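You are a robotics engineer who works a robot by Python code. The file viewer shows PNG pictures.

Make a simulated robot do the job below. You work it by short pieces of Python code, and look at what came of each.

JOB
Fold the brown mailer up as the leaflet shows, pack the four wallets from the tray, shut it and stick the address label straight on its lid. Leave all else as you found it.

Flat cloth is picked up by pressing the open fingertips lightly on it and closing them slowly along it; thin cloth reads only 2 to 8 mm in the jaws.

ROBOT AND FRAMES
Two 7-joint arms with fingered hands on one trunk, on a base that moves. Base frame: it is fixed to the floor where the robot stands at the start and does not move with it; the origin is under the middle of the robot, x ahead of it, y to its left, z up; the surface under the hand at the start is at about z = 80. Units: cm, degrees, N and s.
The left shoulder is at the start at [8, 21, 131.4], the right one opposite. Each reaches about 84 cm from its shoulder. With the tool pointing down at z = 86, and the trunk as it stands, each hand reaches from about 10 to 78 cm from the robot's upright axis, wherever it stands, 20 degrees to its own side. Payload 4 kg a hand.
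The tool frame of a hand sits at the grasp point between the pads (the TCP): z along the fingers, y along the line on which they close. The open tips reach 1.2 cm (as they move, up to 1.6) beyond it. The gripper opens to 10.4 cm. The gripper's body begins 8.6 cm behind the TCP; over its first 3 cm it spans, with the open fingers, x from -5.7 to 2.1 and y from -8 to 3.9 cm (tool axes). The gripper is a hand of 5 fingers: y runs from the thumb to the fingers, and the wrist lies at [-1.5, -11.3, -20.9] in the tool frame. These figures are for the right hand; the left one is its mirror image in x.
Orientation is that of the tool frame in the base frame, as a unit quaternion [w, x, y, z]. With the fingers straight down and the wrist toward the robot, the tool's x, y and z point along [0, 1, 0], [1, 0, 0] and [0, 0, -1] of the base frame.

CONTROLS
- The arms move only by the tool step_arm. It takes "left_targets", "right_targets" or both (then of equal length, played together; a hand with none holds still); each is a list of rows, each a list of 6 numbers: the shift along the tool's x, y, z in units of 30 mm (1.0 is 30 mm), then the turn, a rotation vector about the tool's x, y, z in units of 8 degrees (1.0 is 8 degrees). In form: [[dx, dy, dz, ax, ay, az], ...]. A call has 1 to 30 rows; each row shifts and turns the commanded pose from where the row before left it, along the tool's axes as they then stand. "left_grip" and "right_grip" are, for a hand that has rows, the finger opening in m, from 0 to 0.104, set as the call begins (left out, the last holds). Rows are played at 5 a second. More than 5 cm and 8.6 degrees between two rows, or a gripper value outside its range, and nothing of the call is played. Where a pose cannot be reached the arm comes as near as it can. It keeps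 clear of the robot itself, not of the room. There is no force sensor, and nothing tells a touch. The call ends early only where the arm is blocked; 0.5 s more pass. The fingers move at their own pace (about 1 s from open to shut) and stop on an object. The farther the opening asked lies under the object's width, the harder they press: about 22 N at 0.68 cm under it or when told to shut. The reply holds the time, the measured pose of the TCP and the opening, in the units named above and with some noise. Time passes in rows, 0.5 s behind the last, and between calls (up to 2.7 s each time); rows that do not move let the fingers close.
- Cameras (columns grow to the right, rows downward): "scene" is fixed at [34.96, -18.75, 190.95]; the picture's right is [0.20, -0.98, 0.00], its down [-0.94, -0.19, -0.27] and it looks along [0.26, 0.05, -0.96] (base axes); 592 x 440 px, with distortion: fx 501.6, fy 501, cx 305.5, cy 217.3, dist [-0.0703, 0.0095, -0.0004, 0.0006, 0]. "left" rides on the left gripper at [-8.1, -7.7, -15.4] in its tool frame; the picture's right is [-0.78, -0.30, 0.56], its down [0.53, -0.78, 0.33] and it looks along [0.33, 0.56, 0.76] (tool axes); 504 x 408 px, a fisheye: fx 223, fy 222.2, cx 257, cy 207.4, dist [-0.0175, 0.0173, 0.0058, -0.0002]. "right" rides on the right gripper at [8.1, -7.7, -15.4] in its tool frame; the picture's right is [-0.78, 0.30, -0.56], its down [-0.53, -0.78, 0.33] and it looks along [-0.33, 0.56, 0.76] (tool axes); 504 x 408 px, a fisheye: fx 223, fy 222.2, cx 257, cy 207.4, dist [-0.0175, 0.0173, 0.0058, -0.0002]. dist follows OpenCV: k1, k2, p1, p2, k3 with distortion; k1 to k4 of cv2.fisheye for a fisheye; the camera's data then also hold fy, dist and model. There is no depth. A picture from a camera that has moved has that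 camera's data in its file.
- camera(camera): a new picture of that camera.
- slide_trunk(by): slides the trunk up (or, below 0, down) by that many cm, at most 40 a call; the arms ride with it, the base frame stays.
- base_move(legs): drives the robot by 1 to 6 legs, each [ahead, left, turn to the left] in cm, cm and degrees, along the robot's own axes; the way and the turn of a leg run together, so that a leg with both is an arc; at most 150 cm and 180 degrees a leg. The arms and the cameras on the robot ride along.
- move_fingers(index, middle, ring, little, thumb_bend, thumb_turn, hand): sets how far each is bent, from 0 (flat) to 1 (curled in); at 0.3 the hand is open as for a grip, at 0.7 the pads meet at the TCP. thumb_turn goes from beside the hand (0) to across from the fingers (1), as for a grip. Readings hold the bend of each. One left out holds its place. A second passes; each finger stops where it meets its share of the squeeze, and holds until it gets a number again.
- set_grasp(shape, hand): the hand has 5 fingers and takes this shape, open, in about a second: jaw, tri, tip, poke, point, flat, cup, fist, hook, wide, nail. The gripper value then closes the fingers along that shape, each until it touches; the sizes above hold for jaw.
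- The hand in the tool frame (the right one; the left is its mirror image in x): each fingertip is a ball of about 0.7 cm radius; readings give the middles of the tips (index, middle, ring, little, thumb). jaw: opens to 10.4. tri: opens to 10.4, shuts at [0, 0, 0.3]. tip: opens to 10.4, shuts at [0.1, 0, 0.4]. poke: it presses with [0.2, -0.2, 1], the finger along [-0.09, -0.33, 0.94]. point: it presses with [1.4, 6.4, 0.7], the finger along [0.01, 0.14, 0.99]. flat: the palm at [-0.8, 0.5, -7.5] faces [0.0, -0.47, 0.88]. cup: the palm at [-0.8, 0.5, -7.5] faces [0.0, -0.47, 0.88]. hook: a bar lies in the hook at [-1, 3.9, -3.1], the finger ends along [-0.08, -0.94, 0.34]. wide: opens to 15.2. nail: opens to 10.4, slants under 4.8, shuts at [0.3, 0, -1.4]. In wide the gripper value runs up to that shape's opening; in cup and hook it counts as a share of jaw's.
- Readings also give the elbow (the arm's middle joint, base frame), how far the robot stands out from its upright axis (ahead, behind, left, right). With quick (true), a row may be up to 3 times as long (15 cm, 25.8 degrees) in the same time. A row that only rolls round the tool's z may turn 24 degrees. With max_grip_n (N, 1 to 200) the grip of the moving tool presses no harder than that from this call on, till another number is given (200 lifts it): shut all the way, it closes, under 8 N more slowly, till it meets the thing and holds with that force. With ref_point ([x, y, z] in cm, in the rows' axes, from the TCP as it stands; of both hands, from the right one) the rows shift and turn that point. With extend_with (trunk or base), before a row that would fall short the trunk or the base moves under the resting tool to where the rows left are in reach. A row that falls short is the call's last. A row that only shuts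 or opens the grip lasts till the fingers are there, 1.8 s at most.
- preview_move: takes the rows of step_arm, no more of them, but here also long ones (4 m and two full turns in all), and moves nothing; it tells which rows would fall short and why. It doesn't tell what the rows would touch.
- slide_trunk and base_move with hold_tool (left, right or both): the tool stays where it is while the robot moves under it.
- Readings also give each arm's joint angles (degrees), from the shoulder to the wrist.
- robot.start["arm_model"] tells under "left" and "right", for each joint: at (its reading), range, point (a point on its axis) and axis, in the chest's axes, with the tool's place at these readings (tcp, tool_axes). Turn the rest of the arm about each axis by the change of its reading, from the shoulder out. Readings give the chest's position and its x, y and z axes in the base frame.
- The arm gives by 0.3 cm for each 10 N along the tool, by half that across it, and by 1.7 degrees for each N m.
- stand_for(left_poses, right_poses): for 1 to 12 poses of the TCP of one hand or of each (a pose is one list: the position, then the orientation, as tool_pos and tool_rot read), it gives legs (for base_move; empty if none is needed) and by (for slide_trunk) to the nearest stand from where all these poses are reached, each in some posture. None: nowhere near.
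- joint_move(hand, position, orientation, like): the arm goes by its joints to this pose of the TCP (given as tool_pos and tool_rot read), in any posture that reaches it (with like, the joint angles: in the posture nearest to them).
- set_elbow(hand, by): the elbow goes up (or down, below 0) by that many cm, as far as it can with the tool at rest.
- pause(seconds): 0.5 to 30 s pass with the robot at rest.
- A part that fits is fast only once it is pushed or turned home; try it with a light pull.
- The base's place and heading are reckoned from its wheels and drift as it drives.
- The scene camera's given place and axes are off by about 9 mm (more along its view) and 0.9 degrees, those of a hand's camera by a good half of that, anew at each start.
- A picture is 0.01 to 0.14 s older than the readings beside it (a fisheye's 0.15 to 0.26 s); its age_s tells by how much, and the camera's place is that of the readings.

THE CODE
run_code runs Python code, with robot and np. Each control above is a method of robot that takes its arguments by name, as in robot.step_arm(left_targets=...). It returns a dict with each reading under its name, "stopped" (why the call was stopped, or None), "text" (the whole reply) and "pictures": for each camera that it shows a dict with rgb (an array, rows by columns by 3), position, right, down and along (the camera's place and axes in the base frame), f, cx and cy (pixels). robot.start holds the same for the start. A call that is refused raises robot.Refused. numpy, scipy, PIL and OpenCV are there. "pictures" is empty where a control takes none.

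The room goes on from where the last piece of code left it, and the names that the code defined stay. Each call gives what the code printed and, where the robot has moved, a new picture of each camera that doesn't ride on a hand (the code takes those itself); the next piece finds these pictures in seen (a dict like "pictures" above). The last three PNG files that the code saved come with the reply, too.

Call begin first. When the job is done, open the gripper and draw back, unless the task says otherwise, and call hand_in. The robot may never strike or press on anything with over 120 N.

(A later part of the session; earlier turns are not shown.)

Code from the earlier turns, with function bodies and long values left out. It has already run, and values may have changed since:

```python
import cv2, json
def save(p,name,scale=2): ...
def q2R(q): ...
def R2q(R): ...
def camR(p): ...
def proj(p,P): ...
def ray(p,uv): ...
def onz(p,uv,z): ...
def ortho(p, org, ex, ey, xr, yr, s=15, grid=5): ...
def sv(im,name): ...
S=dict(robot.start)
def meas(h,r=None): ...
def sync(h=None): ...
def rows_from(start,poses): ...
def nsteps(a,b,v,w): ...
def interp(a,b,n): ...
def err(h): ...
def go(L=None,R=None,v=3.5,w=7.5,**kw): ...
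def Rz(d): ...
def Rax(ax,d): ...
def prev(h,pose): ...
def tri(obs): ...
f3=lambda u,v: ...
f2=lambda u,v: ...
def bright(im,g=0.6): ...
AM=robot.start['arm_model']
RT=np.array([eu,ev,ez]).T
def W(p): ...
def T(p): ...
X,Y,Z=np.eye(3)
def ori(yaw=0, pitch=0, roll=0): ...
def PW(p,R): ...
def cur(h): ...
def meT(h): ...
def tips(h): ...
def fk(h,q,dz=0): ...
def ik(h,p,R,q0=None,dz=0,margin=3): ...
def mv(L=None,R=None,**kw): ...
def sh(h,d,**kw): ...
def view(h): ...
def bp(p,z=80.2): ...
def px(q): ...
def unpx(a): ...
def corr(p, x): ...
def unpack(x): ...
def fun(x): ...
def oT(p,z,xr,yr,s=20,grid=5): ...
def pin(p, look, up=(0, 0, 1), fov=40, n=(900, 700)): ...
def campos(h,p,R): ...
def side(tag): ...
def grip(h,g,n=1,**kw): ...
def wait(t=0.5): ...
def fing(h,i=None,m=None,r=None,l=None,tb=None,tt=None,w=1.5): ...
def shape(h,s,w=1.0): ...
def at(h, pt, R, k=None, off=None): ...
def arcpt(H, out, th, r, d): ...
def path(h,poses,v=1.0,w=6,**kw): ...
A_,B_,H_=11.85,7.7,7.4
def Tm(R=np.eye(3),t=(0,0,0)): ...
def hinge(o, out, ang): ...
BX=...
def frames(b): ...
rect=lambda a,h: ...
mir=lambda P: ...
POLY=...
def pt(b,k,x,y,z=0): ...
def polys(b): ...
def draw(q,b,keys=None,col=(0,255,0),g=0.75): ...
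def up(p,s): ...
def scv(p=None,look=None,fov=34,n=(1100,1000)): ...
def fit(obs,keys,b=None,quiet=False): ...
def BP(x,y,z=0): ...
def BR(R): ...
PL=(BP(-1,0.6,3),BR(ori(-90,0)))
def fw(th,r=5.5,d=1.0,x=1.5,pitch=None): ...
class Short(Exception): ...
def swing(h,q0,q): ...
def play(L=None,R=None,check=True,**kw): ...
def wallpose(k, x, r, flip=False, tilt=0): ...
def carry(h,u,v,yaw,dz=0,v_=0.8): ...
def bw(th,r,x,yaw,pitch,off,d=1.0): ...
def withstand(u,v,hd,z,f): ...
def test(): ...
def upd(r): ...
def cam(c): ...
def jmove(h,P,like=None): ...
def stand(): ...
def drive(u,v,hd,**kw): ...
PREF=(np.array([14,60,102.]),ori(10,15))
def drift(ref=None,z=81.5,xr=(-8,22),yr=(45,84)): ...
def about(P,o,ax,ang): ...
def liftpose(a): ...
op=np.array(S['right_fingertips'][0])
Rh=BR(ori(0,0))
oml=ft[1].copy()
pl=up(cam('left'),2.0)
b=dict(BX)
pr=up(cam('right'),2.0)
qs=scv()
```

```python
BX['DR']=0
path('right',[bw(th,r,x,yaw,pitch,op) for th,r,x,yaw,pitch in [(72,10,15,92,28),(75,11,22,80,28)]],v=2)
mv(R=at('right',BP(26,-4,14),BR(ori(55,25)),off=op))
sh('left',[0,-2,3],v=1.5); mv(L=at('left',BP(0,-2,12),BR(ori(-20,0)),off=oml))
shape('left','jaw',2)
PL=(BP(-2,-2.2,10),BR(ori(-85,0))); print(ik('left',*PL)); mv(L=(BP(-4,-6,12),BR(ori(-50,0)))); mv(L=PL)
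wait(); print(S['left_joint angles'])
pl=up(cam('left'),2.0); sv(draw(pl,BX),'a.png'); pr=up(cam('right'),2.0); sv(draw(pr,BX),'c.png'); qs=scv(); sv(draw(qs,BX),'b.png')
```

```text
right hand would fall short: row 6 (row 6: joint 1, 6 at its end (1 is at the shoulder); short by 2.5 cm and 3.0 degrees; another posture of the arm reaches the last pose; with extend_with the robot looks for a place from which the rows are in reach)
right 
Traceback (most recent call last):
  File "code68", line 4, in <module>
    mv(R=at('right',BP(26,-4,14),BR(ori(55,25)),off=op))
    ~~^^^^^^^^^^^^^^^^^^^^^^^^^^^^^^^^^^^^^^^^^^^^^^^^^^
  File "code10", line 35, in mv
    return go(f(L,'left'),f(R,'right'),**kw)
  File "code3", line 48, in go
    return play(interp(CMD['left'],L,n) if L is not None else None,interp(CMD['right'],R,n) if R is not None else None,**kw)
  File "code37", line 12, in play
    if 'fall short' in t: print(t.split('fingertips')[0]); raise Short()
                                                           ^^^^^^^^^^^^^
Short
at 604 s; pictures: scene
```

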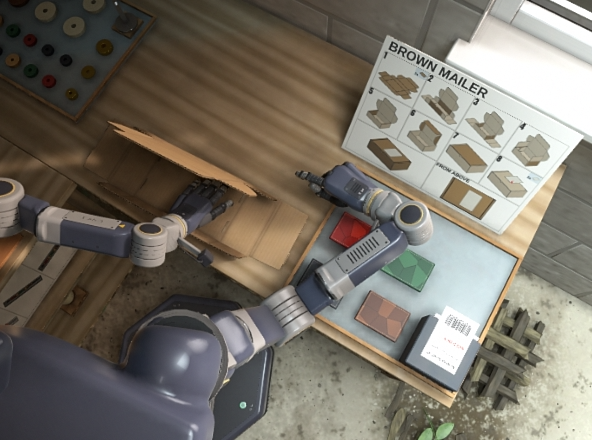

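```python
sh('right',[3,-2,10]); mv(R=([0,62,104],ori(30,25)))
sh('left',[0,-2,3],v=1.5); mv(L=at('left',BP(-3,-6,13),BR(ori(-10,5)),off=oml))
shape('left','jaw',1); mv(L=([-54,36,104],ori(0,25)))
print(T(S['left_elbow']),T(S['right_elbow']))
upd(robot.slide_trunk(by=5)); sync()
drive(-28.5,14.5,0)
print(cur('left')[0],cur('right')[0],T(S['chest position']))
mv(R=PREF); drift(xr=(-7,23),yr=(46,82)); print(stand(),T(S['right_elbow']),S['right_joint angles'],S['left_joint angles'])
```

```text
left hand would fall short: row 3, 4, 5, 6, 7 (row 3: the arm would meet the robot's body; short by 2.3 cm and 2.0 degrees; the last pose is in reach with the trunk moved by 10.0 cm; with extend_with the robot looks for a place from which the rows are in reach)
left 
Traceback (most recent call last):
  File "code69", line 4, in <module>
    shape('left','jaw',1); mv(L=([-54,36,104],ori(0,25)))
                           ~~^^^^^^^^^^^^^^^^^^^^^^^^^^^^
  File "code10", line 35, in mv
    return go(f(L,'left'),f(R,'right'),**kw)
  File "code3", line 48, in go
    return play(interp(CMD['left'],L,n) if L is not None else None,interp(CMD['right'],R,n) if R is not None else None,**kw)
  File "code37", line 12, in play
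    if 'fall short' in t: print(t.split('fingertips')[0]); raise Short()
                                                           ^^^^^^^^^^^^^
Short
at 611 s; pictures: scene
```

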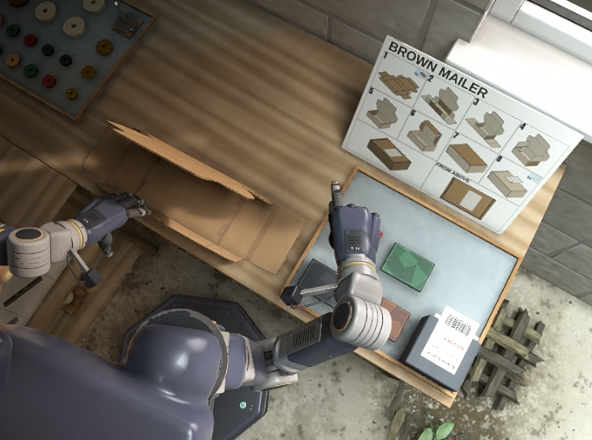

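```python
upd(robot.slide_trunk(by=5)); sync(); print(cur('left')[0])
mv(L=([-58,48,100],ori(-20,20)))
drive(-28.5,14.5,0,hold_tool='left')
print(cur('left')[0],cur('right')[0],T(S['chest position']))
mv(R=PREF); drift(xr=(-7,23),yr=(46,82)); print(stand(),T(S['right_elbow']),S['right_joint angles'],S['left_joint angles'])
```

```text
[-39.18821221  40.97840427  95.23      ]
[-28.58  14.19   6.44]
[-57.84733559  47.96685329 100.06      ] [  7.77530398  53.36542072 108.94      ] [-28.46982138  14.37294039 126.2       ]
cc 0.986 turn 0.58 shift at box [-0.28 -0.19  0.  ]
(np.float64(-28.44949584599669), np.float64(14.01761234472697), np.float64(7.02053779301527)) [ 3.84397719 27.75591105 98.88      ] [78.4, 28.0, -22.9, 103.9, 52.7, -91.0, -38.3] [103.5, 94.8, -125.0, 129.6, 27.3, -4.4, 44.3]
at 621 s; pictures: scene, d.png
```

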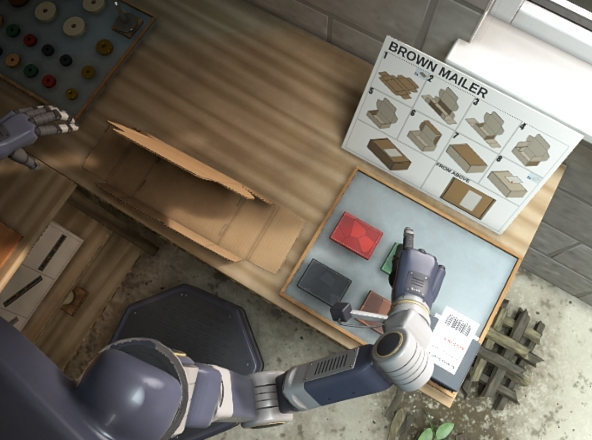

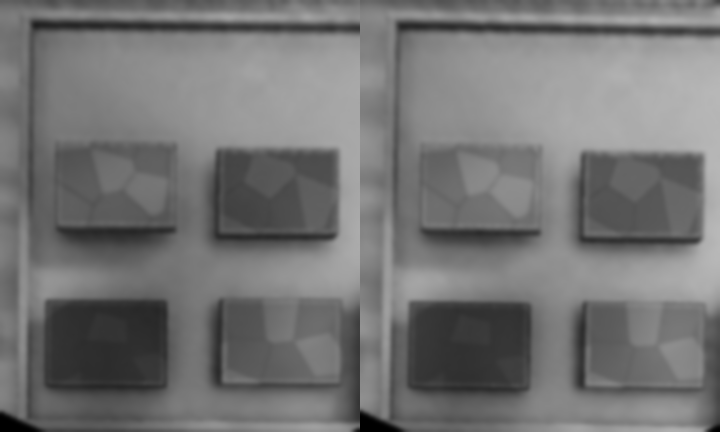

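```python
print(T(S['left_elbow']))
def elbow(h,by):
    r=upd(robot.set_elbow(hand=h,by=by)); print(h,T(S[h+'_elbow']).round(1),S[h+'_joint angles'],err(h))
mv(L=([-50,50,96],ori(-45,10))); elbow('left',-12)
PL=(BP(-2,-3.2,11),BR(ori(-85,0))); mv(L=PL)
mv(R=at('right',BP(14,-14,12),BR(ori(45,25)),off=op))
wait(); print(S['left_joint angles'],S['right_joint angles'])
pl=up(cam('left'),2.0); sv(draw(pl,BX),'a.png'); pr=up(cam('right'),2.0); sv(draw(pr,BX),'c.png'); qs=scv(); sv(draw(qs,BX),'b.png')
```

```text
[-77.58667845   7.21210061 129.9       ]
left hand would fall short: row 4 (row 4: the arm would meet the robot's body; short by 1.6 cm and 5.0 degrees; another posture of the arm reaches the last pose; with extend_with the robot looks for a place from which the rows are in reach)
left 
Traceback (most recent call last):
  File "code71", line 5, in <module>
    mv(L=([-50,50,96],ori(-45,10))); elbow('left',-12)
    ~~^^^^^^^^^^^^^^^^^^^^^^^^^^^^^
  File "code10", line 35, in mv
    return go(f(L,'left'),f(R,'right'),**kw)
  File "code3", line 48, in go
    return play(interp(CMD['left'],L,n) if L is not None else None,interp(CMD['right'],R,n) if R is not None else None,**kw)
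  File "code37", line 12, in play
    if 'fall short' in t: print(t.split('fingertips')[0]); raise Short()
                                                           ^^^^^^^^^^^^^
Short
at 621 s; pictures: scene
```

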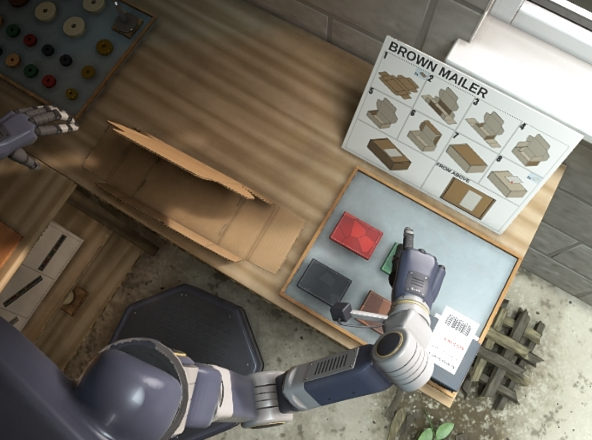

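```python
elbow('left',-20)
print(prev('left',PW(np.array([-50,50,96.]),ori(-45,10))))
```

```text
left [-77.3   6.4 128.4] [105.4, 91.6, -123.7, 129.4, 51.2, -6.6, 18.2] (array([-0.  , -0.02, -0.01]), array([-0.2,  0.1, -0. ]))
left hand would fall short: row 1 (row 1: the arm would meet the robot's body; short by 1.5 cm and 4.0 degrees; another posture of the arm reaches the last pose; with extend_with the robot looks for a place from which the rows are in reach)
left fingertips at the last pose, as now bent (base frame): [[65.4, 25.7, 96.6], [67.0, 26.4, 96.6], [68.4, 27.1, 96.9], [69.6, 28.3, 98.9], [60.7, 36.4, 94.7]]
at 622 s; pictures: scene
```

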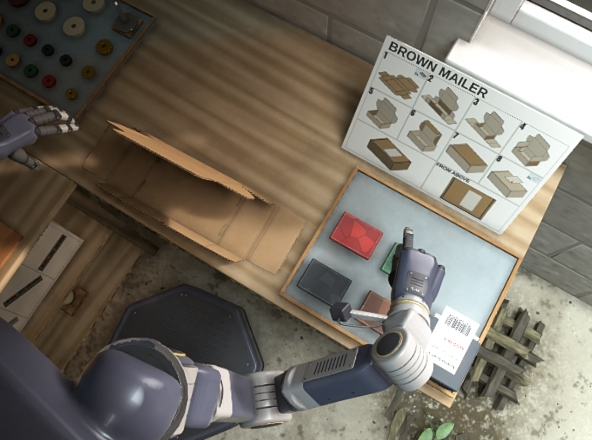

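```python
Pn=(np.array([-66,58,104.]),ori(-20,20))
q,e_,pts=ik('left',*Pn,q0=[50,20,-60,110,20,-70,0]); print(q.round(0),e_,pts[3]); swing('left',np.array(S['left_joint angles']),q)
print(prev('left',PW(*Pn)))
```

```text
[ 71.  31. -40. 105.  62. -83. -35.] 0.000977183155009882 [-64.28107663  21.02341797 100.06976192]
[-58.  47. 100.] [-55.  33. 112.] [-77.   6. 128.] [-65.  31. 116.]
[-59.  52. 102.] [-55.  36. 112.] [-78.   8. 124.] [-65.  35. 117.]
[-60.  56. 105.] [-55.  40. 113.] [-78.  10. 120.] [-65.  38. 119.]
[-62.  59. 107.] [-56.  43. 115.] [-77.  13. 116.] [-66.  40. 121.]
[-63.  61. 109.] [-57.  45. 117.] [-76.  15. 112.] [-66.  41. 123.]
[-65.  62. 110.] [-58.  46. 118.] [-74.  17. 108.] [-68.  42. 123.]
[-66.  61. 109.] [-60.  46. 118.] [-71.  19. 105.] [-70.  43. 123.]
[-66.  60. 107.] [-61.  45. 117.] [-68.  20. 102.] [-72.  42. 122.]
[-66.  58. 104.] [-63.  43. 116.] [-64.  21. 100.] [-74.  42. 120.]
every row is in reach
left fingertips at the last pose, as now bent (base frame): [[80.0, 39.9, 105.6], [81.2, 41.1, 105.6], [82.1, 42.5, 105.9], [82.4, 44.2, 107.7], [71.7, 47.3, 101.7]]
at 622 s; pictures: scene
```

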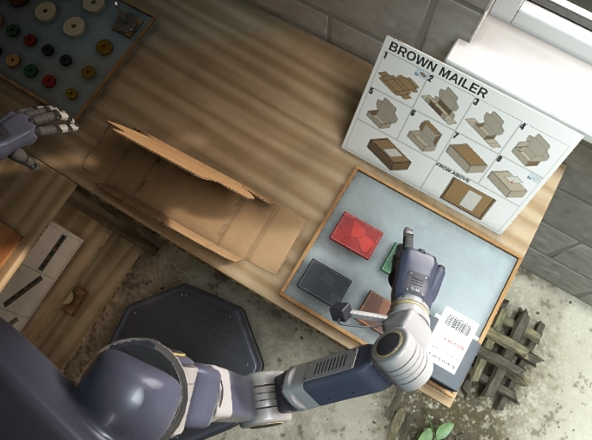

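```python
mv(L=Pn); print(S['left_joint angles']); elbow('left',-20)
mv(L=([-60,52,98],ori(-60,10)))
PL=(BP(-2,-3.2,11),BR(ori(-85,0))); mv(L=PL)
mv(R=at('right',BP(14,-14,12),BR(ori(45,25)),off=op))
wait(); print(S['left_joint angles'],S['right_joint angles'])
pl=up(cam('left'),2.0); sv(draw(pl,BX),'a.png'); pr=up(cam('right'),2.0); sv(draw(pr,BX),'c.png'); qs=scv(); sv(draw(qs,BX),'b.png')
```

```text
[86.2, 104.5, -116.1, 106.1, -17.4, 11.7, 109.0]
left [-76.8  12.3 114.3] [93.7, 66.6, -86.8, 106.0, -91.6, 45.1, 155.9] (array([ 0.13, -0.14, -0.02]), array([ 0. , -0. ,  0.1]))
[43.8, 63.2, -97.0, 95.4, -92.4, 57.3, 136.0] [67.6, -42.1, -0.2, 125.0, 59.2, -101.7, -104.9]
at 635 s; pictures: scene, a.png, c.png, b.png
```

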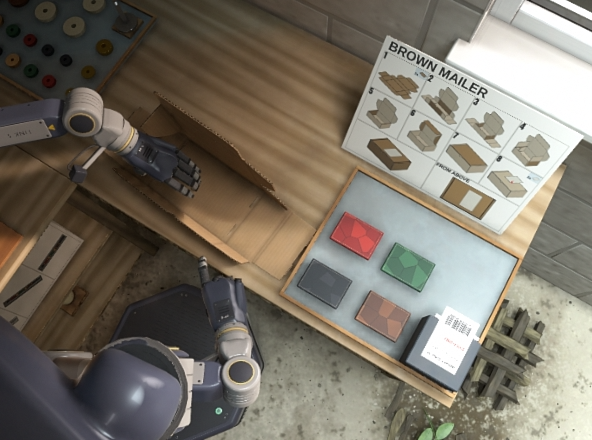

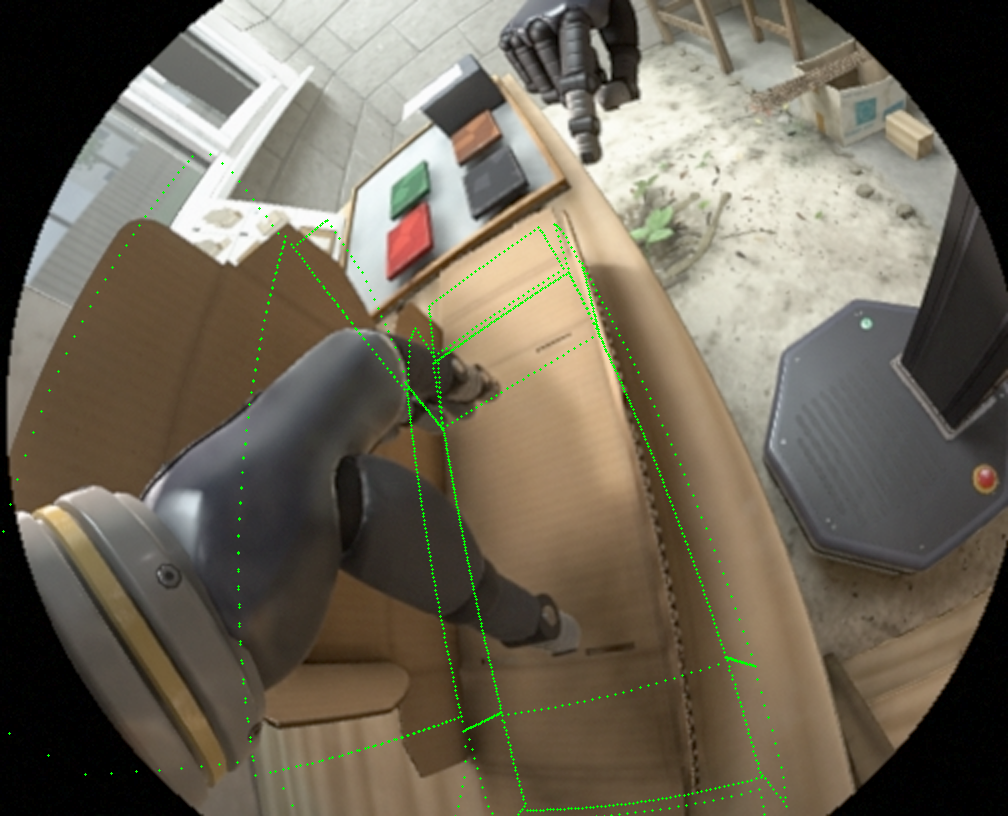

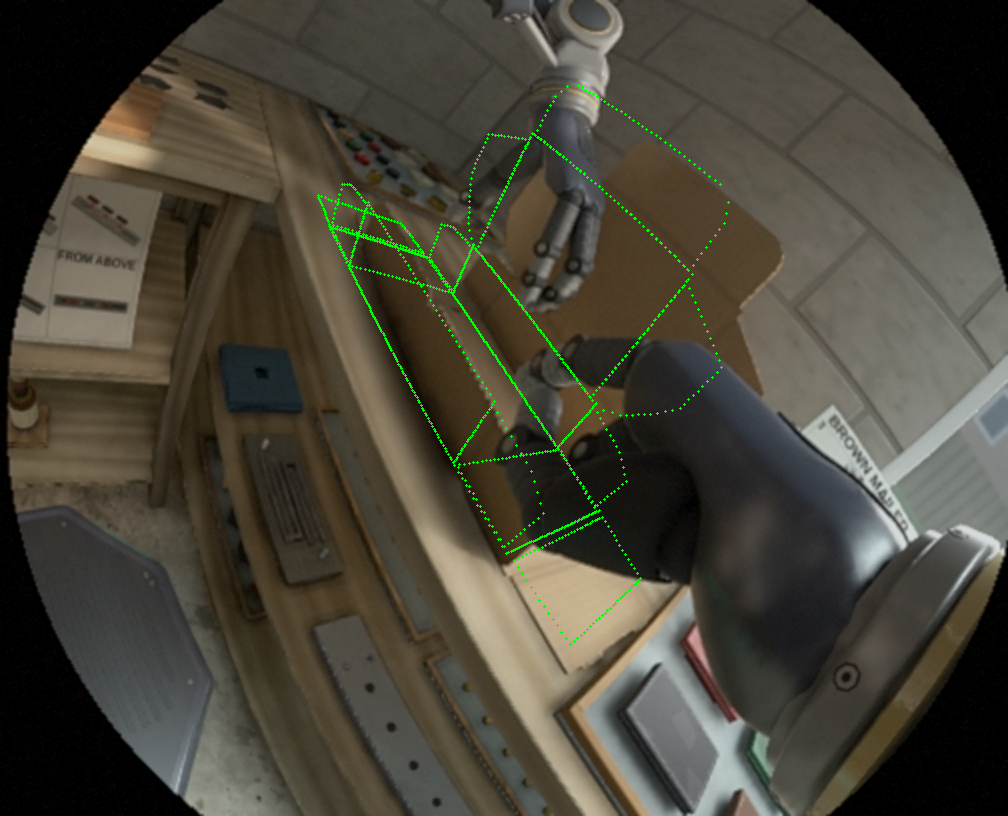

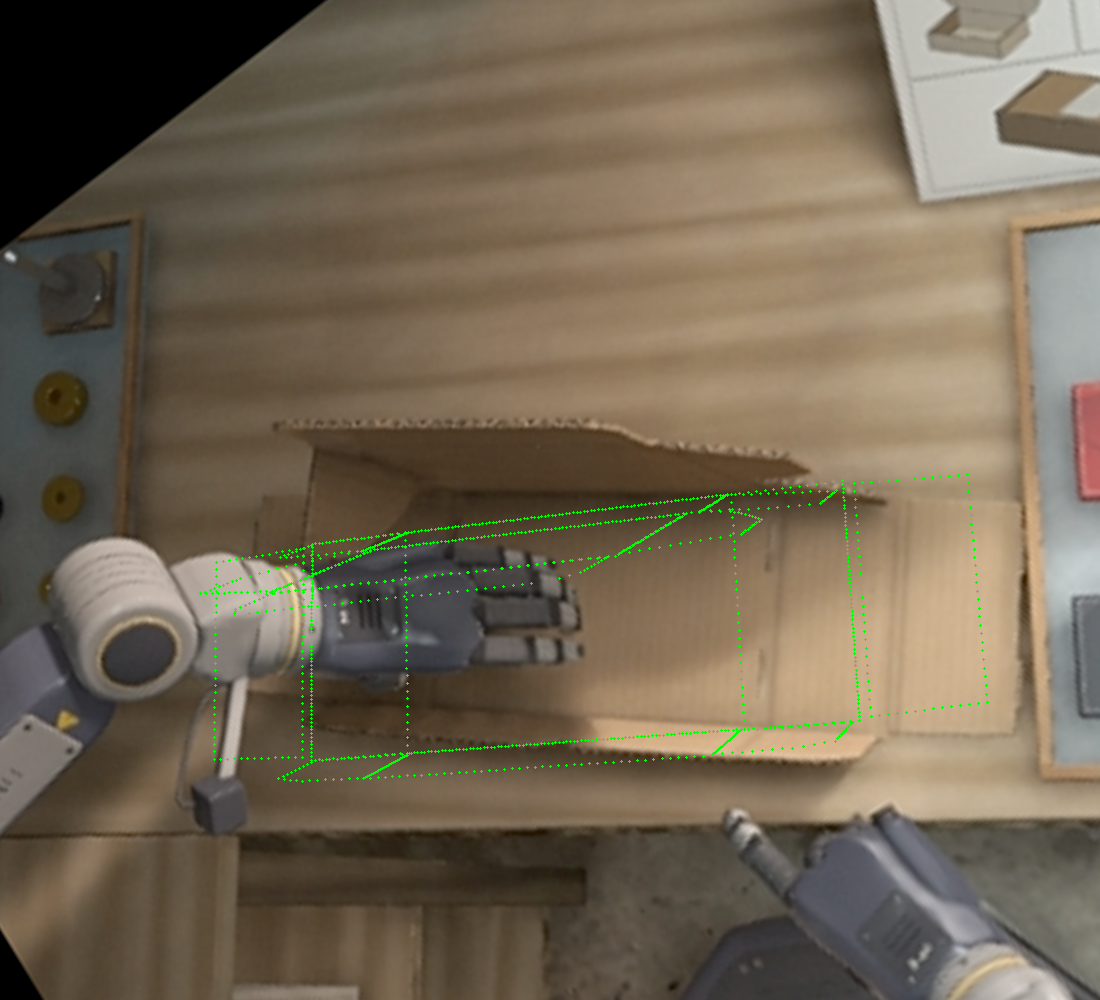

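```python
MCP=np.array([[0.8,2.5,-7.5],[-1.1,2.9,-7.3],[-3.0,2.5,-7.5],[-4.7,1.9,-8.1]])
def spheres(h,ft=None):
    ft=np.array(S[h+'_fingertips'] if ft is None else ft,float).copy(); sx=1 if h=='right' else -1; ft[:,0]*=sx
    out=[]
    def cap(n,a,b,r,r2=None):
        a=np.array(a,float);b=np.array(b,float);k=max(2,int(np.linalg.norm(b-a)/(0.8*r))+1)
        for t in np.linspace(0,1,k): out.append((n,a+(b-a)*t,r+((r2 or r)-r)*t))
    for i,n in enumerate(['idx','mid','ring','lit']):
        m,t=MCP[i],ft[i]; d=np.linalg.norm(t-m); l1=4.5 if i<3 else 3.9; l2=(4.5 if i<3 else 3.7)*np.interp(d,[4,8.5],[0.8,1])
        e=(t-m)/d; a=min(l1,(d*d+l1*l1-l2*l2)/(2*d)); hh=np.sqrt(max(0,l1*l1-a*a)); nrm=np.array([0,e[2],-e[1]]); p=m+e*a+nrm*hh
        cap(n+'1',m,p,0.9)
        if d<6.5:
            mid=(p+t)/2; e2=(t-p)/np.linalg.norm(t-p); mid=mid+np.array([0,e2[2],-e2[1]])*1.1; cap(n+'2',p,mid,0.8); cap(n+'2',mid,t,0.8,0.7)
        else: cap(n+'2',p,t,0.8,0.7)
    m=np.array([0.8,-2.5,-9.2]); t=ft[4]; d=np.linalg.norm(t-m); e=(t-m)/d
    nrm=np.array([0.5,-1,0.4]); nrm-=e*(nrm@e); nrm/=np.linalg.norm(nrm); p=m+e*d*0.55+nrm*np.sqrt(max(0,10.4**2-d*d))*0.42
    cap('thumb1',m,p,1.5,1.1); cap('thumb2',p,t,1.0,0.75)
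    for x in (0.6,-1.6,-4.0): cap('palm',[x,2.0,-8.1],[x*0.8-0.3,-4.5,-11.9],1.45,1.9)
    cap('wrist',[-1.5,-6.2,-14],[-1.5,-11.3,-20.9],3.3,4.4); cap('cam',[1.5,-8.5,-17],[8.4,-8.5,-16.6],0.9); cap('cam',[8.5,-8.5,-16.5],[8.6,-8.6,-16.6],2.5)
    P=np.array([o[1] for o in out]); P[:,0]*=sx
    return [o[0] for o in out],P,np.array([o[2] for o in out])
def pdist(k,M,Pw):
    Q=(Pw-M[:3,3])@M[:3,:3]; V=np.array(POLY[k],float); A=V; Bv=np.roll(V,-1,0); E=Bv-A
    d=Q[:,None,:2]-A[None]; t=np.clip((d*E).sum(-1)/(E*E).sum(-1),0,1); de=np.linalg.norm(d-t[...,None]*E,axis=-1).min(1)
    cr=E[None,:,0]*d[...,1]-E[None,:,1]*d[...,0]; ins=(cr>=0).all(1)|(cr<=0).all(1)
    return np.hypot(np.where(ins,0,de),Q[:,2]+0.13)-0.15
def boxd(P,lo,hi): return np.linalg.norm(np.maximum(0,np.maximum(np.array(lo)-P,P-np.array(hi))),axis=1)
def env(P):
    n=np.array([0,-0.885,0.465]); Ql=P-np.array([-10.7,84,80]); 
    lf=np.linalg.norm(np.c_[np.maximum(0,np.maximum(-Ql[:,0],Ql[:,0]-42)),np.maximum(0,Ql@n),np.maximum(0,Ql@np.array([0,.465,.885])-30)],axis=1)
    return {'table':boxd(P,(-130,44.2,70),(38,108,79.85)),'tray':boxd(P,(-5.6,46.3,79),(37.3,81,82)),'leaflet':lf,'disp':boxd(P,(23.5,47,79),(36,60,88.5)),'trayL':boxd(P,(-115,56,79),(-70.8,92.5,82.5)),'spindle':boxd(P,(-77,84,79),(-73,89,106)),'side':boxd(P,(-120,-40,70),(-60.3,44.2,83))}
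def clear(h,poses,bs=None,ft=None,thr=0.6,skip=('floor','SL1','SR1'),other=True,show=True):
    if isinstance(poses,tuple): poses=[poses]
    N,P,r=spheres(h,ft); N=np.array(N); res={}
    if other:
        o='left' if h=='right' else 'right'; No,Po,ro=spheres(o); po,Ro=cur(o) if other is True else other; Po=po+Po@Ro.T
    for i,(p,R) in enumerate(poses):
        b=BX if bs is None else (bs[i] if isinstance(bs,list) else bs); M=frames(b); Pw=p+P@R.T
        D={k:pdist(k,M[k],Pw) for k in POLY if k not in skip}; D.update(env(Pw))
        if other: D['hand']=(np.linalg.norm(Pw[:,None]-Po[None],axis=-1)-ro[None]).min(1)-0.8
        for k,d in D.items():
            d=d-r
            for n in set(N[d<thr]):
                v=float(d[N==n].min())
                if (k,n) not in res or v<res[(k,n)][0]: res[(k,n)]=(round(v,1),i)
    if show: print('clear',h,'; '.join('%s/%s %.1f@%d'%(k,n,v,i) for (k,n),(v,i) in sorted(res.items())) or 'ok')
    return res
def dense(h,poses,v=1.0,w=5):
    L=[]; a=cur(h)
    for P in poses:
        P=(np.asarray(P[0],float),P[1] if P[1] is not None else a[1]); L+=interp(a,P,nsteps(a,P,v,w)); a=P
    return L
class Hit(Exception): pass
def safe(h,poses,v=3.0,w=7,allow=(),thr=0.5,**kw):
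    # checked free-air move
    if isinstance(poses,tuple): poses=[poses]
    res=clear(h,dense(h,poses),thr=thr,show=False); bad={k:x for k,x in res.items() if k[0] not in allow and k not in allow}
    if bad: print('would hit',h,bad); raise Hit()
    L=[PW(*P) for P in dense(h,poses,v,w)]; return play(**{h[0].upper():L},**kw)
def drawhand(im,q,h):
    N,P,r=spheres(h); p,R=meT(h); Pw=(p+P@R.T)@RT.T
    for c,rr_ in zip(Pw,r):
        uv=proj(q,c); cv2.circle(im,(int(uv[0]),int(uv[1])),int(rr_*q['f']/np.linalg.norm(c-q['position'])),(255,0,0),1)
    return im
BX.update(B=93,DL=70,yaw=-5,u=-33.5,v=58.5,F=70)
fit([(qs,('SR2',7.15,7.15),(1015,733)),(qs,('SR2',-7.15,7.15),(1019,504)),(qs,('SL2',7.15,7.15),(262,496)),(qs,('SL2',-7.15,7.15),(248,690)),(qs,('F',0,7.4),(567,747)),(qs,('lid',10.8,14.95),(668,446)),(pr,('lid',10.8,14.95),(738,312)),(pr,('SR2',7.15,7.15),(566,672)),(pl,('lid',10.8,14.95),(224,264)),(pl,('BL',5.6,7.2),(420,776)),(qs,('BR',-0.25,7.2),(886,501)),(qs,('DL',11.8,6.3),(306,538))],['u','v','yaw','F','B','lid','DL','BR'])
sv(drawhand(drawhand(draw(qs,BX),qs,'left'),qs,'right'),'b.png'); sv(draw(pl,BX),'a.png'); sv(drawhand(draw(pr,BX),pr,'left'),'c.png')
clear('left',cur('left'),thr=2);
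```

```text
{'u': -33.1, 'v': 58.75, 'yaw': -5.08, 'F': 70.81, 'B': 84.61, 'lid': 15.82, 'DL': 70.52, 'BR': 6.18} [0.19 0.47 0.03 0.6  0.84 0.44 0.39 0.4  0.23 0.48 0.23 0.42]
clear left ok
at 635 s; pictures: b.png, a.png, c.png
```

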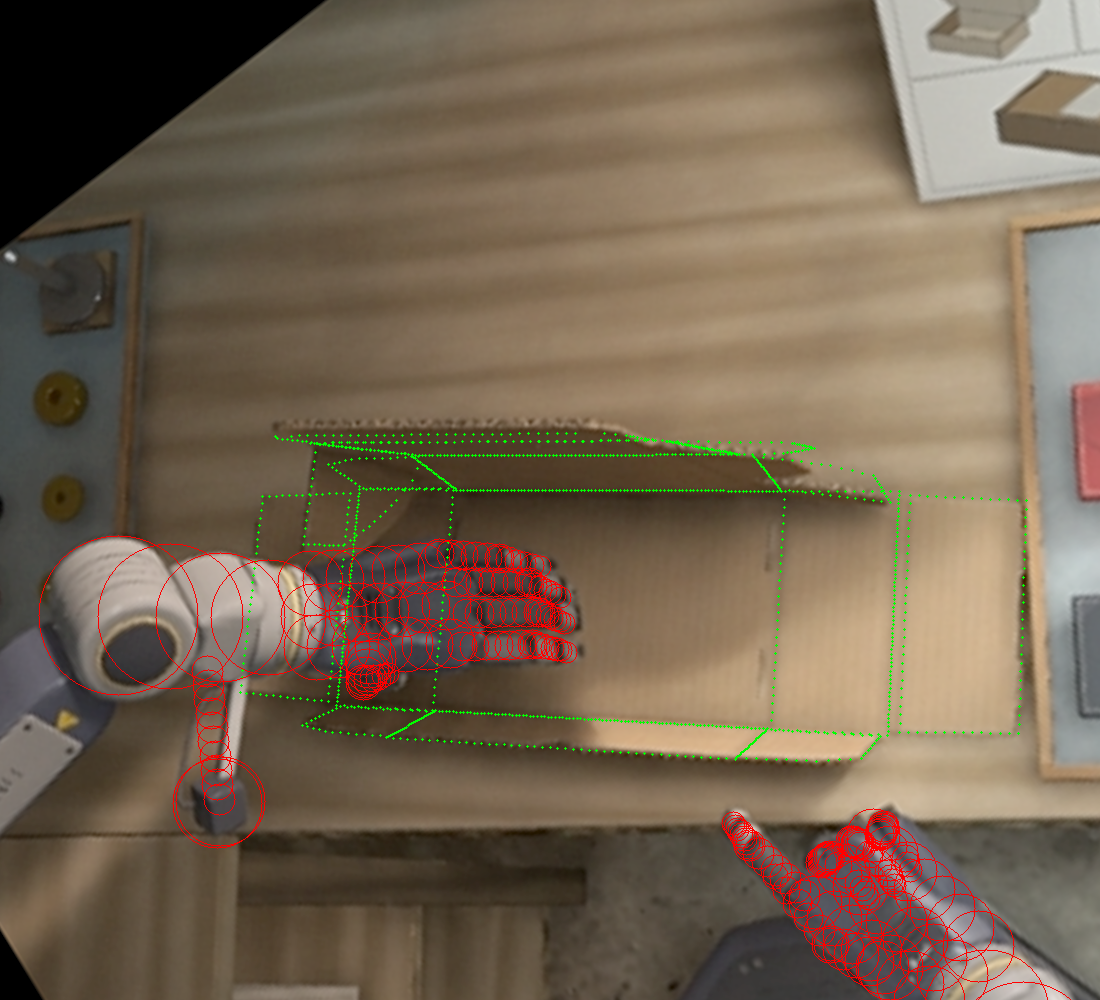

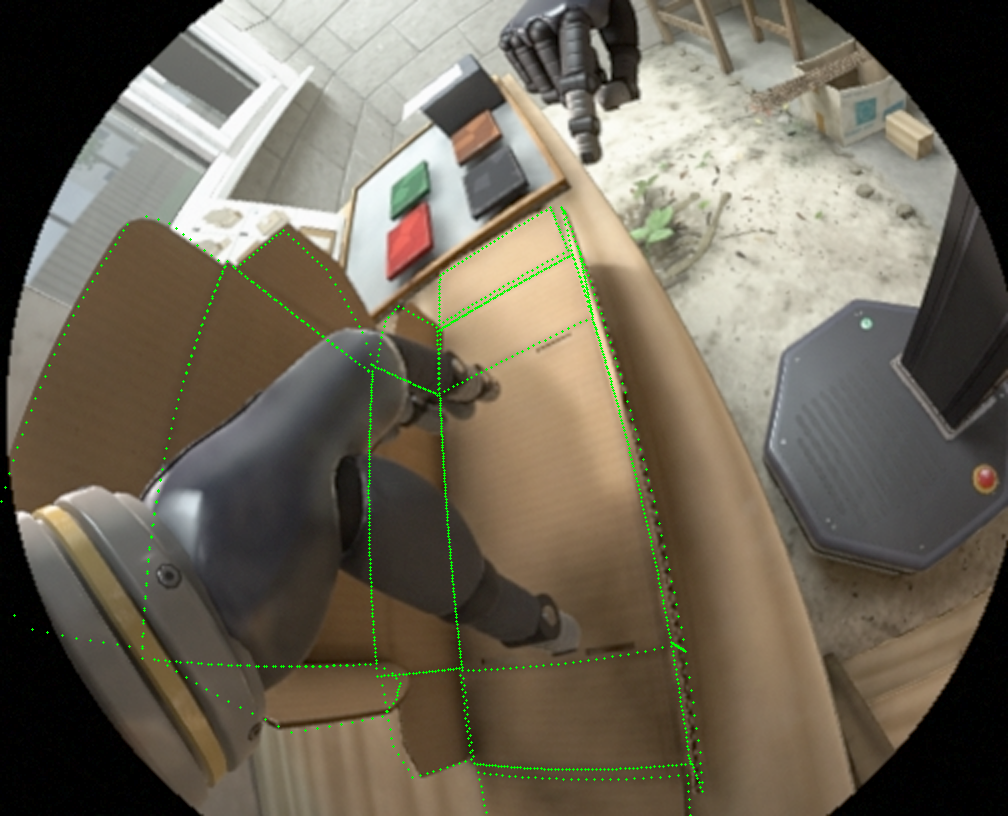

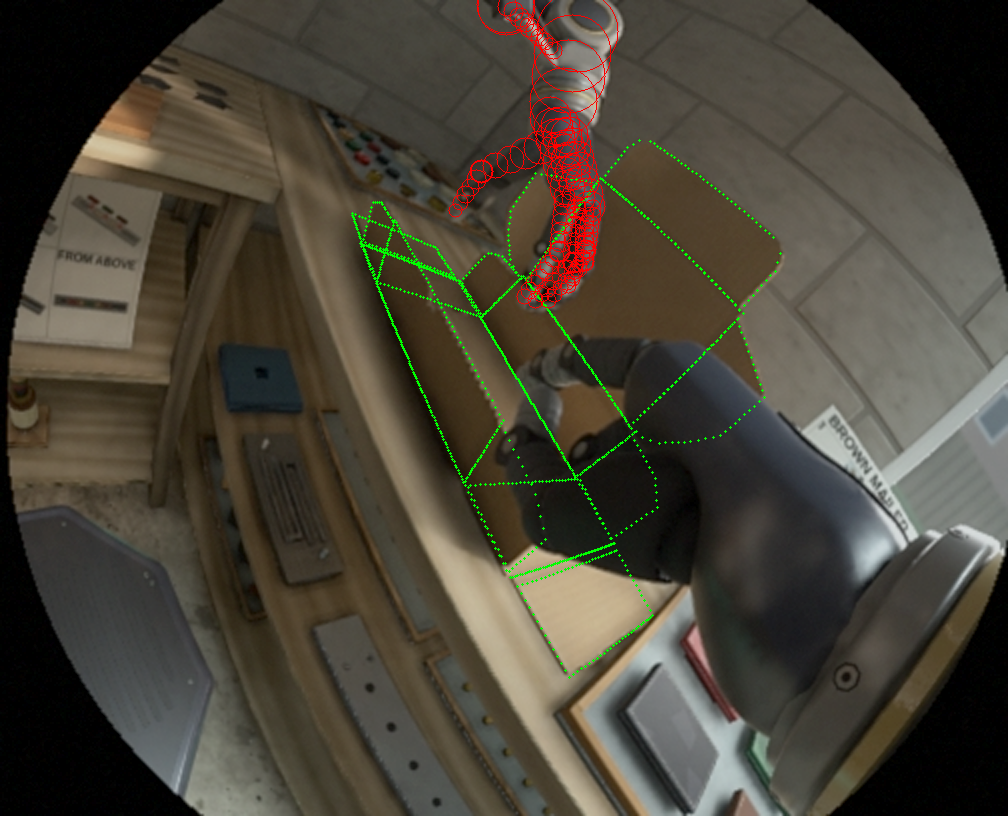

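```python
MCP[3,0]=-5.0
safe('left',[(BP(-6,-10,12),BR(ori(-70,5))),(BP(-12,-17,11),BR(ori(-45,20)))],allow=('hand',))
shape('left','point',1)
safe('right',at('right',BP(20,-9,14),BR(ori(65,15)),off=op))
shape('right','jaw',2)
PR=(BP(2,-0.8,0.6),BR(ori(90,0)))
clear('right',dense('right',[(BP(6,-2,11),PR[1]),(BP(2,-1,5),PR[1]),PR]),thr=1.5)
for P in [(BP(6,-2,11),PR[1]),PR]: print(ik('right',*P)[:2])
print(S['left_joint angles'],S['right_joint angles'],S['left_fingertips'])
```

```text
clear right DR/wrist 0.9@34; lid/wrist 1.1@31; table/idx2 -0.2@34; table/mid2 -0.3@34; table/ring2 0.0@34; table/thumb2 0.0@34; tuck/wrist 0.9@29
(array([  9.17930982,  18.14540247, -18.16408601,  98.60972259,
        40.28796122, -97.8626302 , -56.78157947]), 0.0007986093379786842)
(array([  4.25233876,  16.05471894, -20.0351516 ,  80.06676212,
        38.54400473, -78.15392357, -64.33360284]), 0.0010081764695105333)
[106.2, 65.4, -133.8, 121.3, -84.1, 25.8, 117.4] [46.0, -7.3, 6.7, 119.3, 57.7, -115.3, -81.0] [[-1.35, 6.02, 0.24], [1.01, -0.74, -5.68], [2.46, -0.98, -6.17], [3.71, -1.03, -6.73], [-1.84, 3.1, -2.73]]
at 645 s; pictures: scene
```

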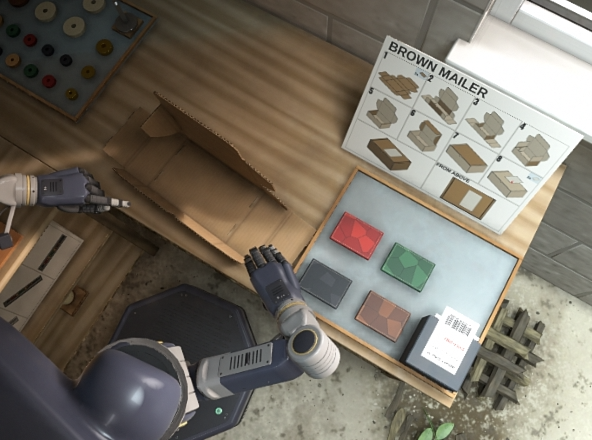

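```python
safe('right',[(BP(6,-2,11),PR[1]),(BP(2,-1,5),PR[1])]); mv(R=(BP(2,-0.6,0.65),None),v=1); wait()
print(err('right'),tips('right').round(2))
opl=np.array([-1.38,6.15,0.1])
def fwl(th,r=5.4,d=1.0,x=1.0,yaw=-35):
    return at('left',arcpt(BP(x,-B_),BR(-Y),th,r,d),BR(ori(yaw,np.interp(th,[60,130],[42,15]))),off=opl)
ths=list(range(60,126,5)); Ps=[fwl(t) for t in ths]
clear('left',Ps,[dict(BX,F=max(t,71)) for t in ths],thr=0.8)
P=fwl(58,d=2.5); safe('left',[(P[0]+[-2,-2,3],P[1]),P])
path('left',Ps,v=0.6); wait(1)
print(err('left'),S['left_fingertips'][0],err('right'))
pr=up(cam('right'),2.0); sv(draw(pr,dict(BX,F=122)),'a.png')
path('left',[fwl(t) for t in range(120,69,-10)],v=0.9); wait(1)
BX['F']=90; pr=up(cam('right'),2.0); sv(draw(pr,BX),'c.png'); qs=scv(); sv(draw(qs,BX),'b.png')
```

```text
(array([-0.06, -0.07,  0.49]), array([ 1. , -0.8,  0.2])) [[-36.95  57.88  81.05]
 [-36.83  59.44  80.95]
 [-36.82  61.14  81.24]
 [-36.31  62.69  83.18]
 [-25.21  57.5   81.04]]
clear left F/idx2 -0.0@13
left hand would fall short: row 2, 3, 4 (row 2: joint 1, 3 at its end (1 is at the shoulder); short by 1.8 cm and 4.0 degrees; another posture of the arm reaches the last pose; with extend_with the robot looks for a place from which the rows are in reach)
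left 
Traceback (most recent call last):
  File "code77", line 9, in <module>
    P=fwl(58,d=2.5); safe('left',[(P[0]+[-2,-2,3],P[1]),P])
                     ~~~~^^^^^^^^^^^^^^^^^^^^^^^^^^^^^^^^^^
  File "code75", line 60, in safe
    L=[PW(*P) for P in dense(h,poses,v,w)]; return play(**{h[0].upper():L},**kw)
                                                   ~~~~^^^^^^^^^^^^^^^^^^^^^^^^^
  File "code37", line 12, in play
    if 'fall short' in t: print(t.split('fingertips')[0]); raise Short()
                                                           ^^^^^^^^^^^^^
Short
at 652 s; pictures: scene
```

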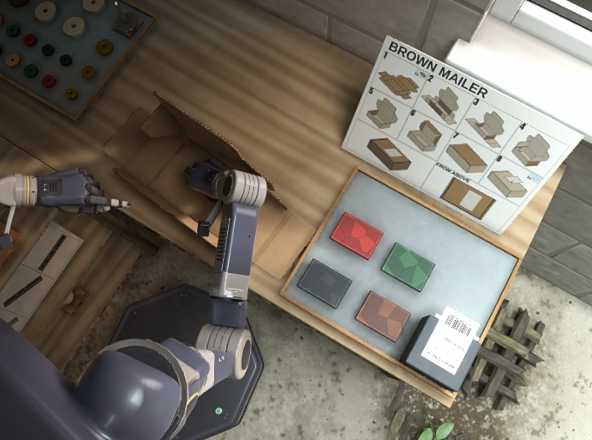

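```python
rng=np.random.default_rng(0)
def postures(h,P,n=24,show=6):
    rg=np.array(AM[h]['range']); out=[]; c=T(S['chest position'])
    for i in range(n):
        q0=rg[:,0]+(rg[:,1]-rg[:,0])*rng.uniform(0.15,0.85,7); q0[5]=-abs(q0[5]) if i%4 else q0[5]
        q,e_,pts=ik(h,*P,q0=q0)
        if e_<0.1:
            m=np.minimum(q-rg[:,0],rg[:,1]-q).min(); out.append((m,q,pts[3],np.hypot(*(pts[3]-c)[:2])))
    out=[o for o in out if o[3]>27 and o[2][2]>88]; out.sort(key=lambda o:-o[0])
    for m,q,e_,d in out[:show]: print(round(m),q.round(0),e_.round(0),round(d))
    return out
o=postures('left',fwl(90)); print(); o2=postures('left',cur('left')); print(cur('left')[0],S['left_joint angles'],T(S['left_elbow']))
```

```text
36 [-22. -30.  10. 103.  79. -34. -86.] [-54.   3. 101.] 28
36 [ -23.  -30.   10.  103. -101.   34.   94.] [-54.   3. 101.] 28
35 [-29. -31.  13. 103.  81. -30. -85.] [-56.   3. 102.] 30
35 [-29. -31.  14. 103.  81. -30. -85.] [-56.   3. 102.] 30
35 [-32. -31.  15. 103.  82. -29. -85.] [-57.   3. 102.] 31
34 [-36. -32.  16. 103.  83. -27. -84.] [-58.   4. 102.] 32

26 [-31. -30.  43. 121.  72. -72. -68.] [-56.   4. 101.] 29
26 [-37. -34.  45. 121.  74. -67. -67.] [-58.   3. 102.] 31
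26 [ -36.  -33.   45.  121. -106.   68.  113.] [-58.   3. 102.] 31
9 [  93.   77. -138.  121.  -61.   10.  104.] [-79.  13. 121.] 51
6 [  88.   81. -141.  121.  -20.    5.   66.] [-80.  15. 123.] 52
5 [  86.   82. -142.  121.   -1.    5.   48.] [-80.  16. 124.] 52
[-46.55815674  42.8793347   91.05      ] [106.2, 65.4, -133.8, 121.3, -84.1, 25.7, 117.3] [-75.01889004   7.28734942 115.09      ]
at 652 s; pictures: none, as the robot has not moved
```

```python
for P in [([-72,52,104],ori(-30,35)),([-78,50,108],ori(-10,45)),([-70,58,112],ori(-10,50))]:
    P=(np.array(P[0],float),P[1]); print(prev('left',PW(*P)).split('\n')[0]); postures('left',P,show=3)
```

```text
every row is in reach
21 [ 86.  31. -38.  92.  90. -90. -62.] [-64.  17. 100.] 36
18 [-75. -48. 108.  92. 111. -69. -66.] [-70.   9. 106.] 42
18 [-75. -48. 107.  92. 111. -69. -66.] [-70.   9. 106.] 42
left hand would fall short: row 1 (row 1: the arm would meet the robot's body; short by 4.1 cm and 5.0 degrees; another posture of the arm reaches the last pose; with extend_with the robot looks for a place from which the rows are in reach)
28 [ 78.  23. -11.  98.  84. -87. -59.] [-60.  20.  98.] 32
28 [ 77.  23. -11.  98.  84. -87. -59.] [-60.  20.  98.] 32
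28 [-65. -38. 115.  98. 105. -63. -61.] [-64.   8. 102.] 37
every row is in reach
38 [ 68.  19. -20. 109.  77. -69. -49.] [-58.  21.  97.] 30
38 [ 66.  19. -18. 109.  77. -70. -49.] [-58.  21.  97.] 30
38 [ 48.  18.   3. 109.  73. -75. -50.] [-56.  23.  97.] 29
at 656 s; pictures: scene
```

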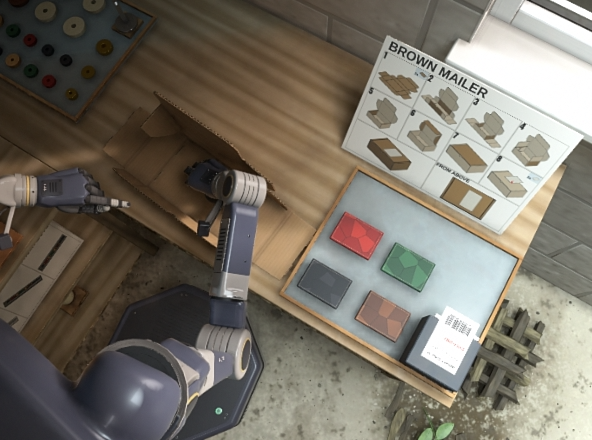

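```python
Pn=(np.array([-70,58,112.]),ori(-10,50))
safe('left',[(np.array([-62,44,100.]),ori(-35,30)),Pn],thr=2); print(S['left_joint angles'])
q,e_,pts=ik('left',*Pn,q0=[20,20,35,109,70,-80,-55]); print(q.round(0),e_,pts[3]); swing('left',np.array(S['left_joint angles']),q)
```

```text
[105.4, 86.4, -109.7, 109.9, 42.7, 17.3, 35.0]
[ 21.  21.  34. 109.  67. -83. -54.] 8.217024408356035e-05 [-53.44556807  27.6317948   97.84694693]
[-70.  57. 112.] [-65.  40. 116.] [-77.   6. 125.] [-75.  35. 117.]
[-67.  64. 121.] [-62.  45. 121.] [-78.  11. 120.] [-72.  40. 122.]
[-66.  66. 129.] [-60.  49. 126.] [-78.  16. 116.] [-70.  43. 127.]
[-66.  67. 135.] [-59.  50. 131.] [-76.  22. 111.] [-69.  44. 131.]
[-68.  66. 137.] [-60.  49. 133.] [-72.  26. 107.] [-70.  43. 132.]
[-70.  65. 134.] [-62.  48. 132.] [-68.  29. 104.] [-72.  41. 131.]
[-72.  64. 129.] [-64.  46. 128.] [-63.  30. 101.] [-74.  40. 127.]
[-72.  62. 121.] [-65.  44. 122.] [-58.  29.  99.] [-75.  38. 122.]
[-70.  58. 112.] [-65.  40. 116.] [-53.  28.  98.] [-76.  35. 117.]
at 659 s; pictures: scene
```

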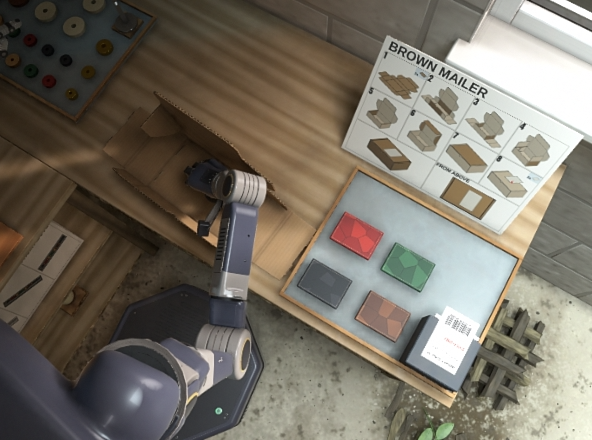

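```python
Pn2=(np.array([-69,60,110.]),ori(-10,45))
q,e_,pts=ik('left',*Pn2,q0=[10,20,40,109,70,-80,-55]); print(q.round(0))
try: jmove('left',Pn2,q)
except robot.Refused as ex: print(ex)
print(T(S['left_elbow']))
P=fwl(58,d=2.5); print(prev('left',[PW(np.array([-58,44,100.]),ori(-35,35)),PW(P[0]+[-2,-2,3],P[1]),PW(*P)]+[PW(*p) for p in Ps[::3]]))
```

```text
[ 14.  23.  38. 108.  59. -84. -54.]
left [-12.2, 55.0, 87.0, 108.6, 29.0, -109.9, -79.4] (array([ 0.03, -0.05, -0.01]), array([ 0.2,  0.1, -0.1]))
[-45.80300232  43.4311597  108.99      ]
every row is in reach
left fingertips at the last pose, as now bent (base frame): [[60.6, 13.9, 85.1], [58.2, 22.2, 88.5], [59.3, 23.3, 88.9], [60.2, 24.1, 89.3], [58.2, 16.8, 86.9]]
at 666 s; pictures: scene
```

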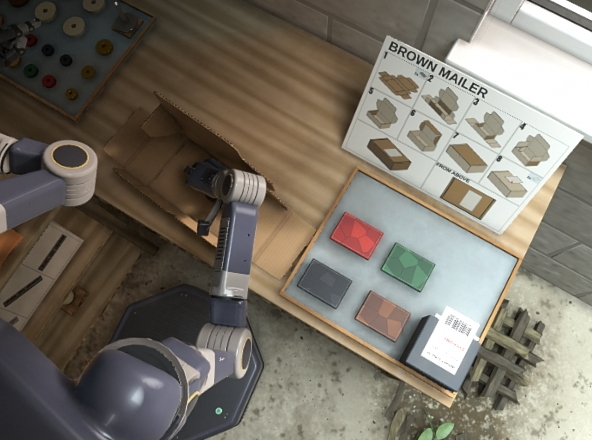

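```python
elbow('left',-10)
P=fwl(58,d=2.5); safe('left',[(np.array([-58,44,100.]),ori(-35,35)),(P[0]+[-2,-2,3],P[1]),P]); print(S['left_joint angles'],T(S['left_elbow']))
path('left',Ps,v=0.6); wait(1)
print(err('left'),S['left_fingertips'][0],err('right'))
pr=up(cam('right'),2.0); sv(draw(pr,dict(BX,F=122)),'a.png')
path('left',[fwl(t) for t in range(120,69,-10)],v=0.9); wait(1)
BX['F']=90; pr=up(cam('right'),2.0); sv(draw(pr,BX),'c.png'); qs=scv(); sv(draw(qs,BX),'b.png')
```

```text
left [-50.4  33.3  99.6] [0.3, 29.3, 57.5, 108.4, 52.8, -92.0, -58.6] (array([-0.  , -0.01, -0.04]), array([ 0.2,  0.1, -0.1]))
[10.0, -32.6, 0.8, 89.3, 99.3, -57.4, -122.6] [-44.76663869   2.28017933 102.21      ]
(array([-0.04, -0.05,  0.04]), array([-0. , -0.1, -0. ])) [-1.41, 6.48, -0.05] (array([-0.13, -0.09,  0.57]), array([ 0.9, -0.9,  0.3]))
at 686 s; pictures: scene, a.png, c.png, b.png
```

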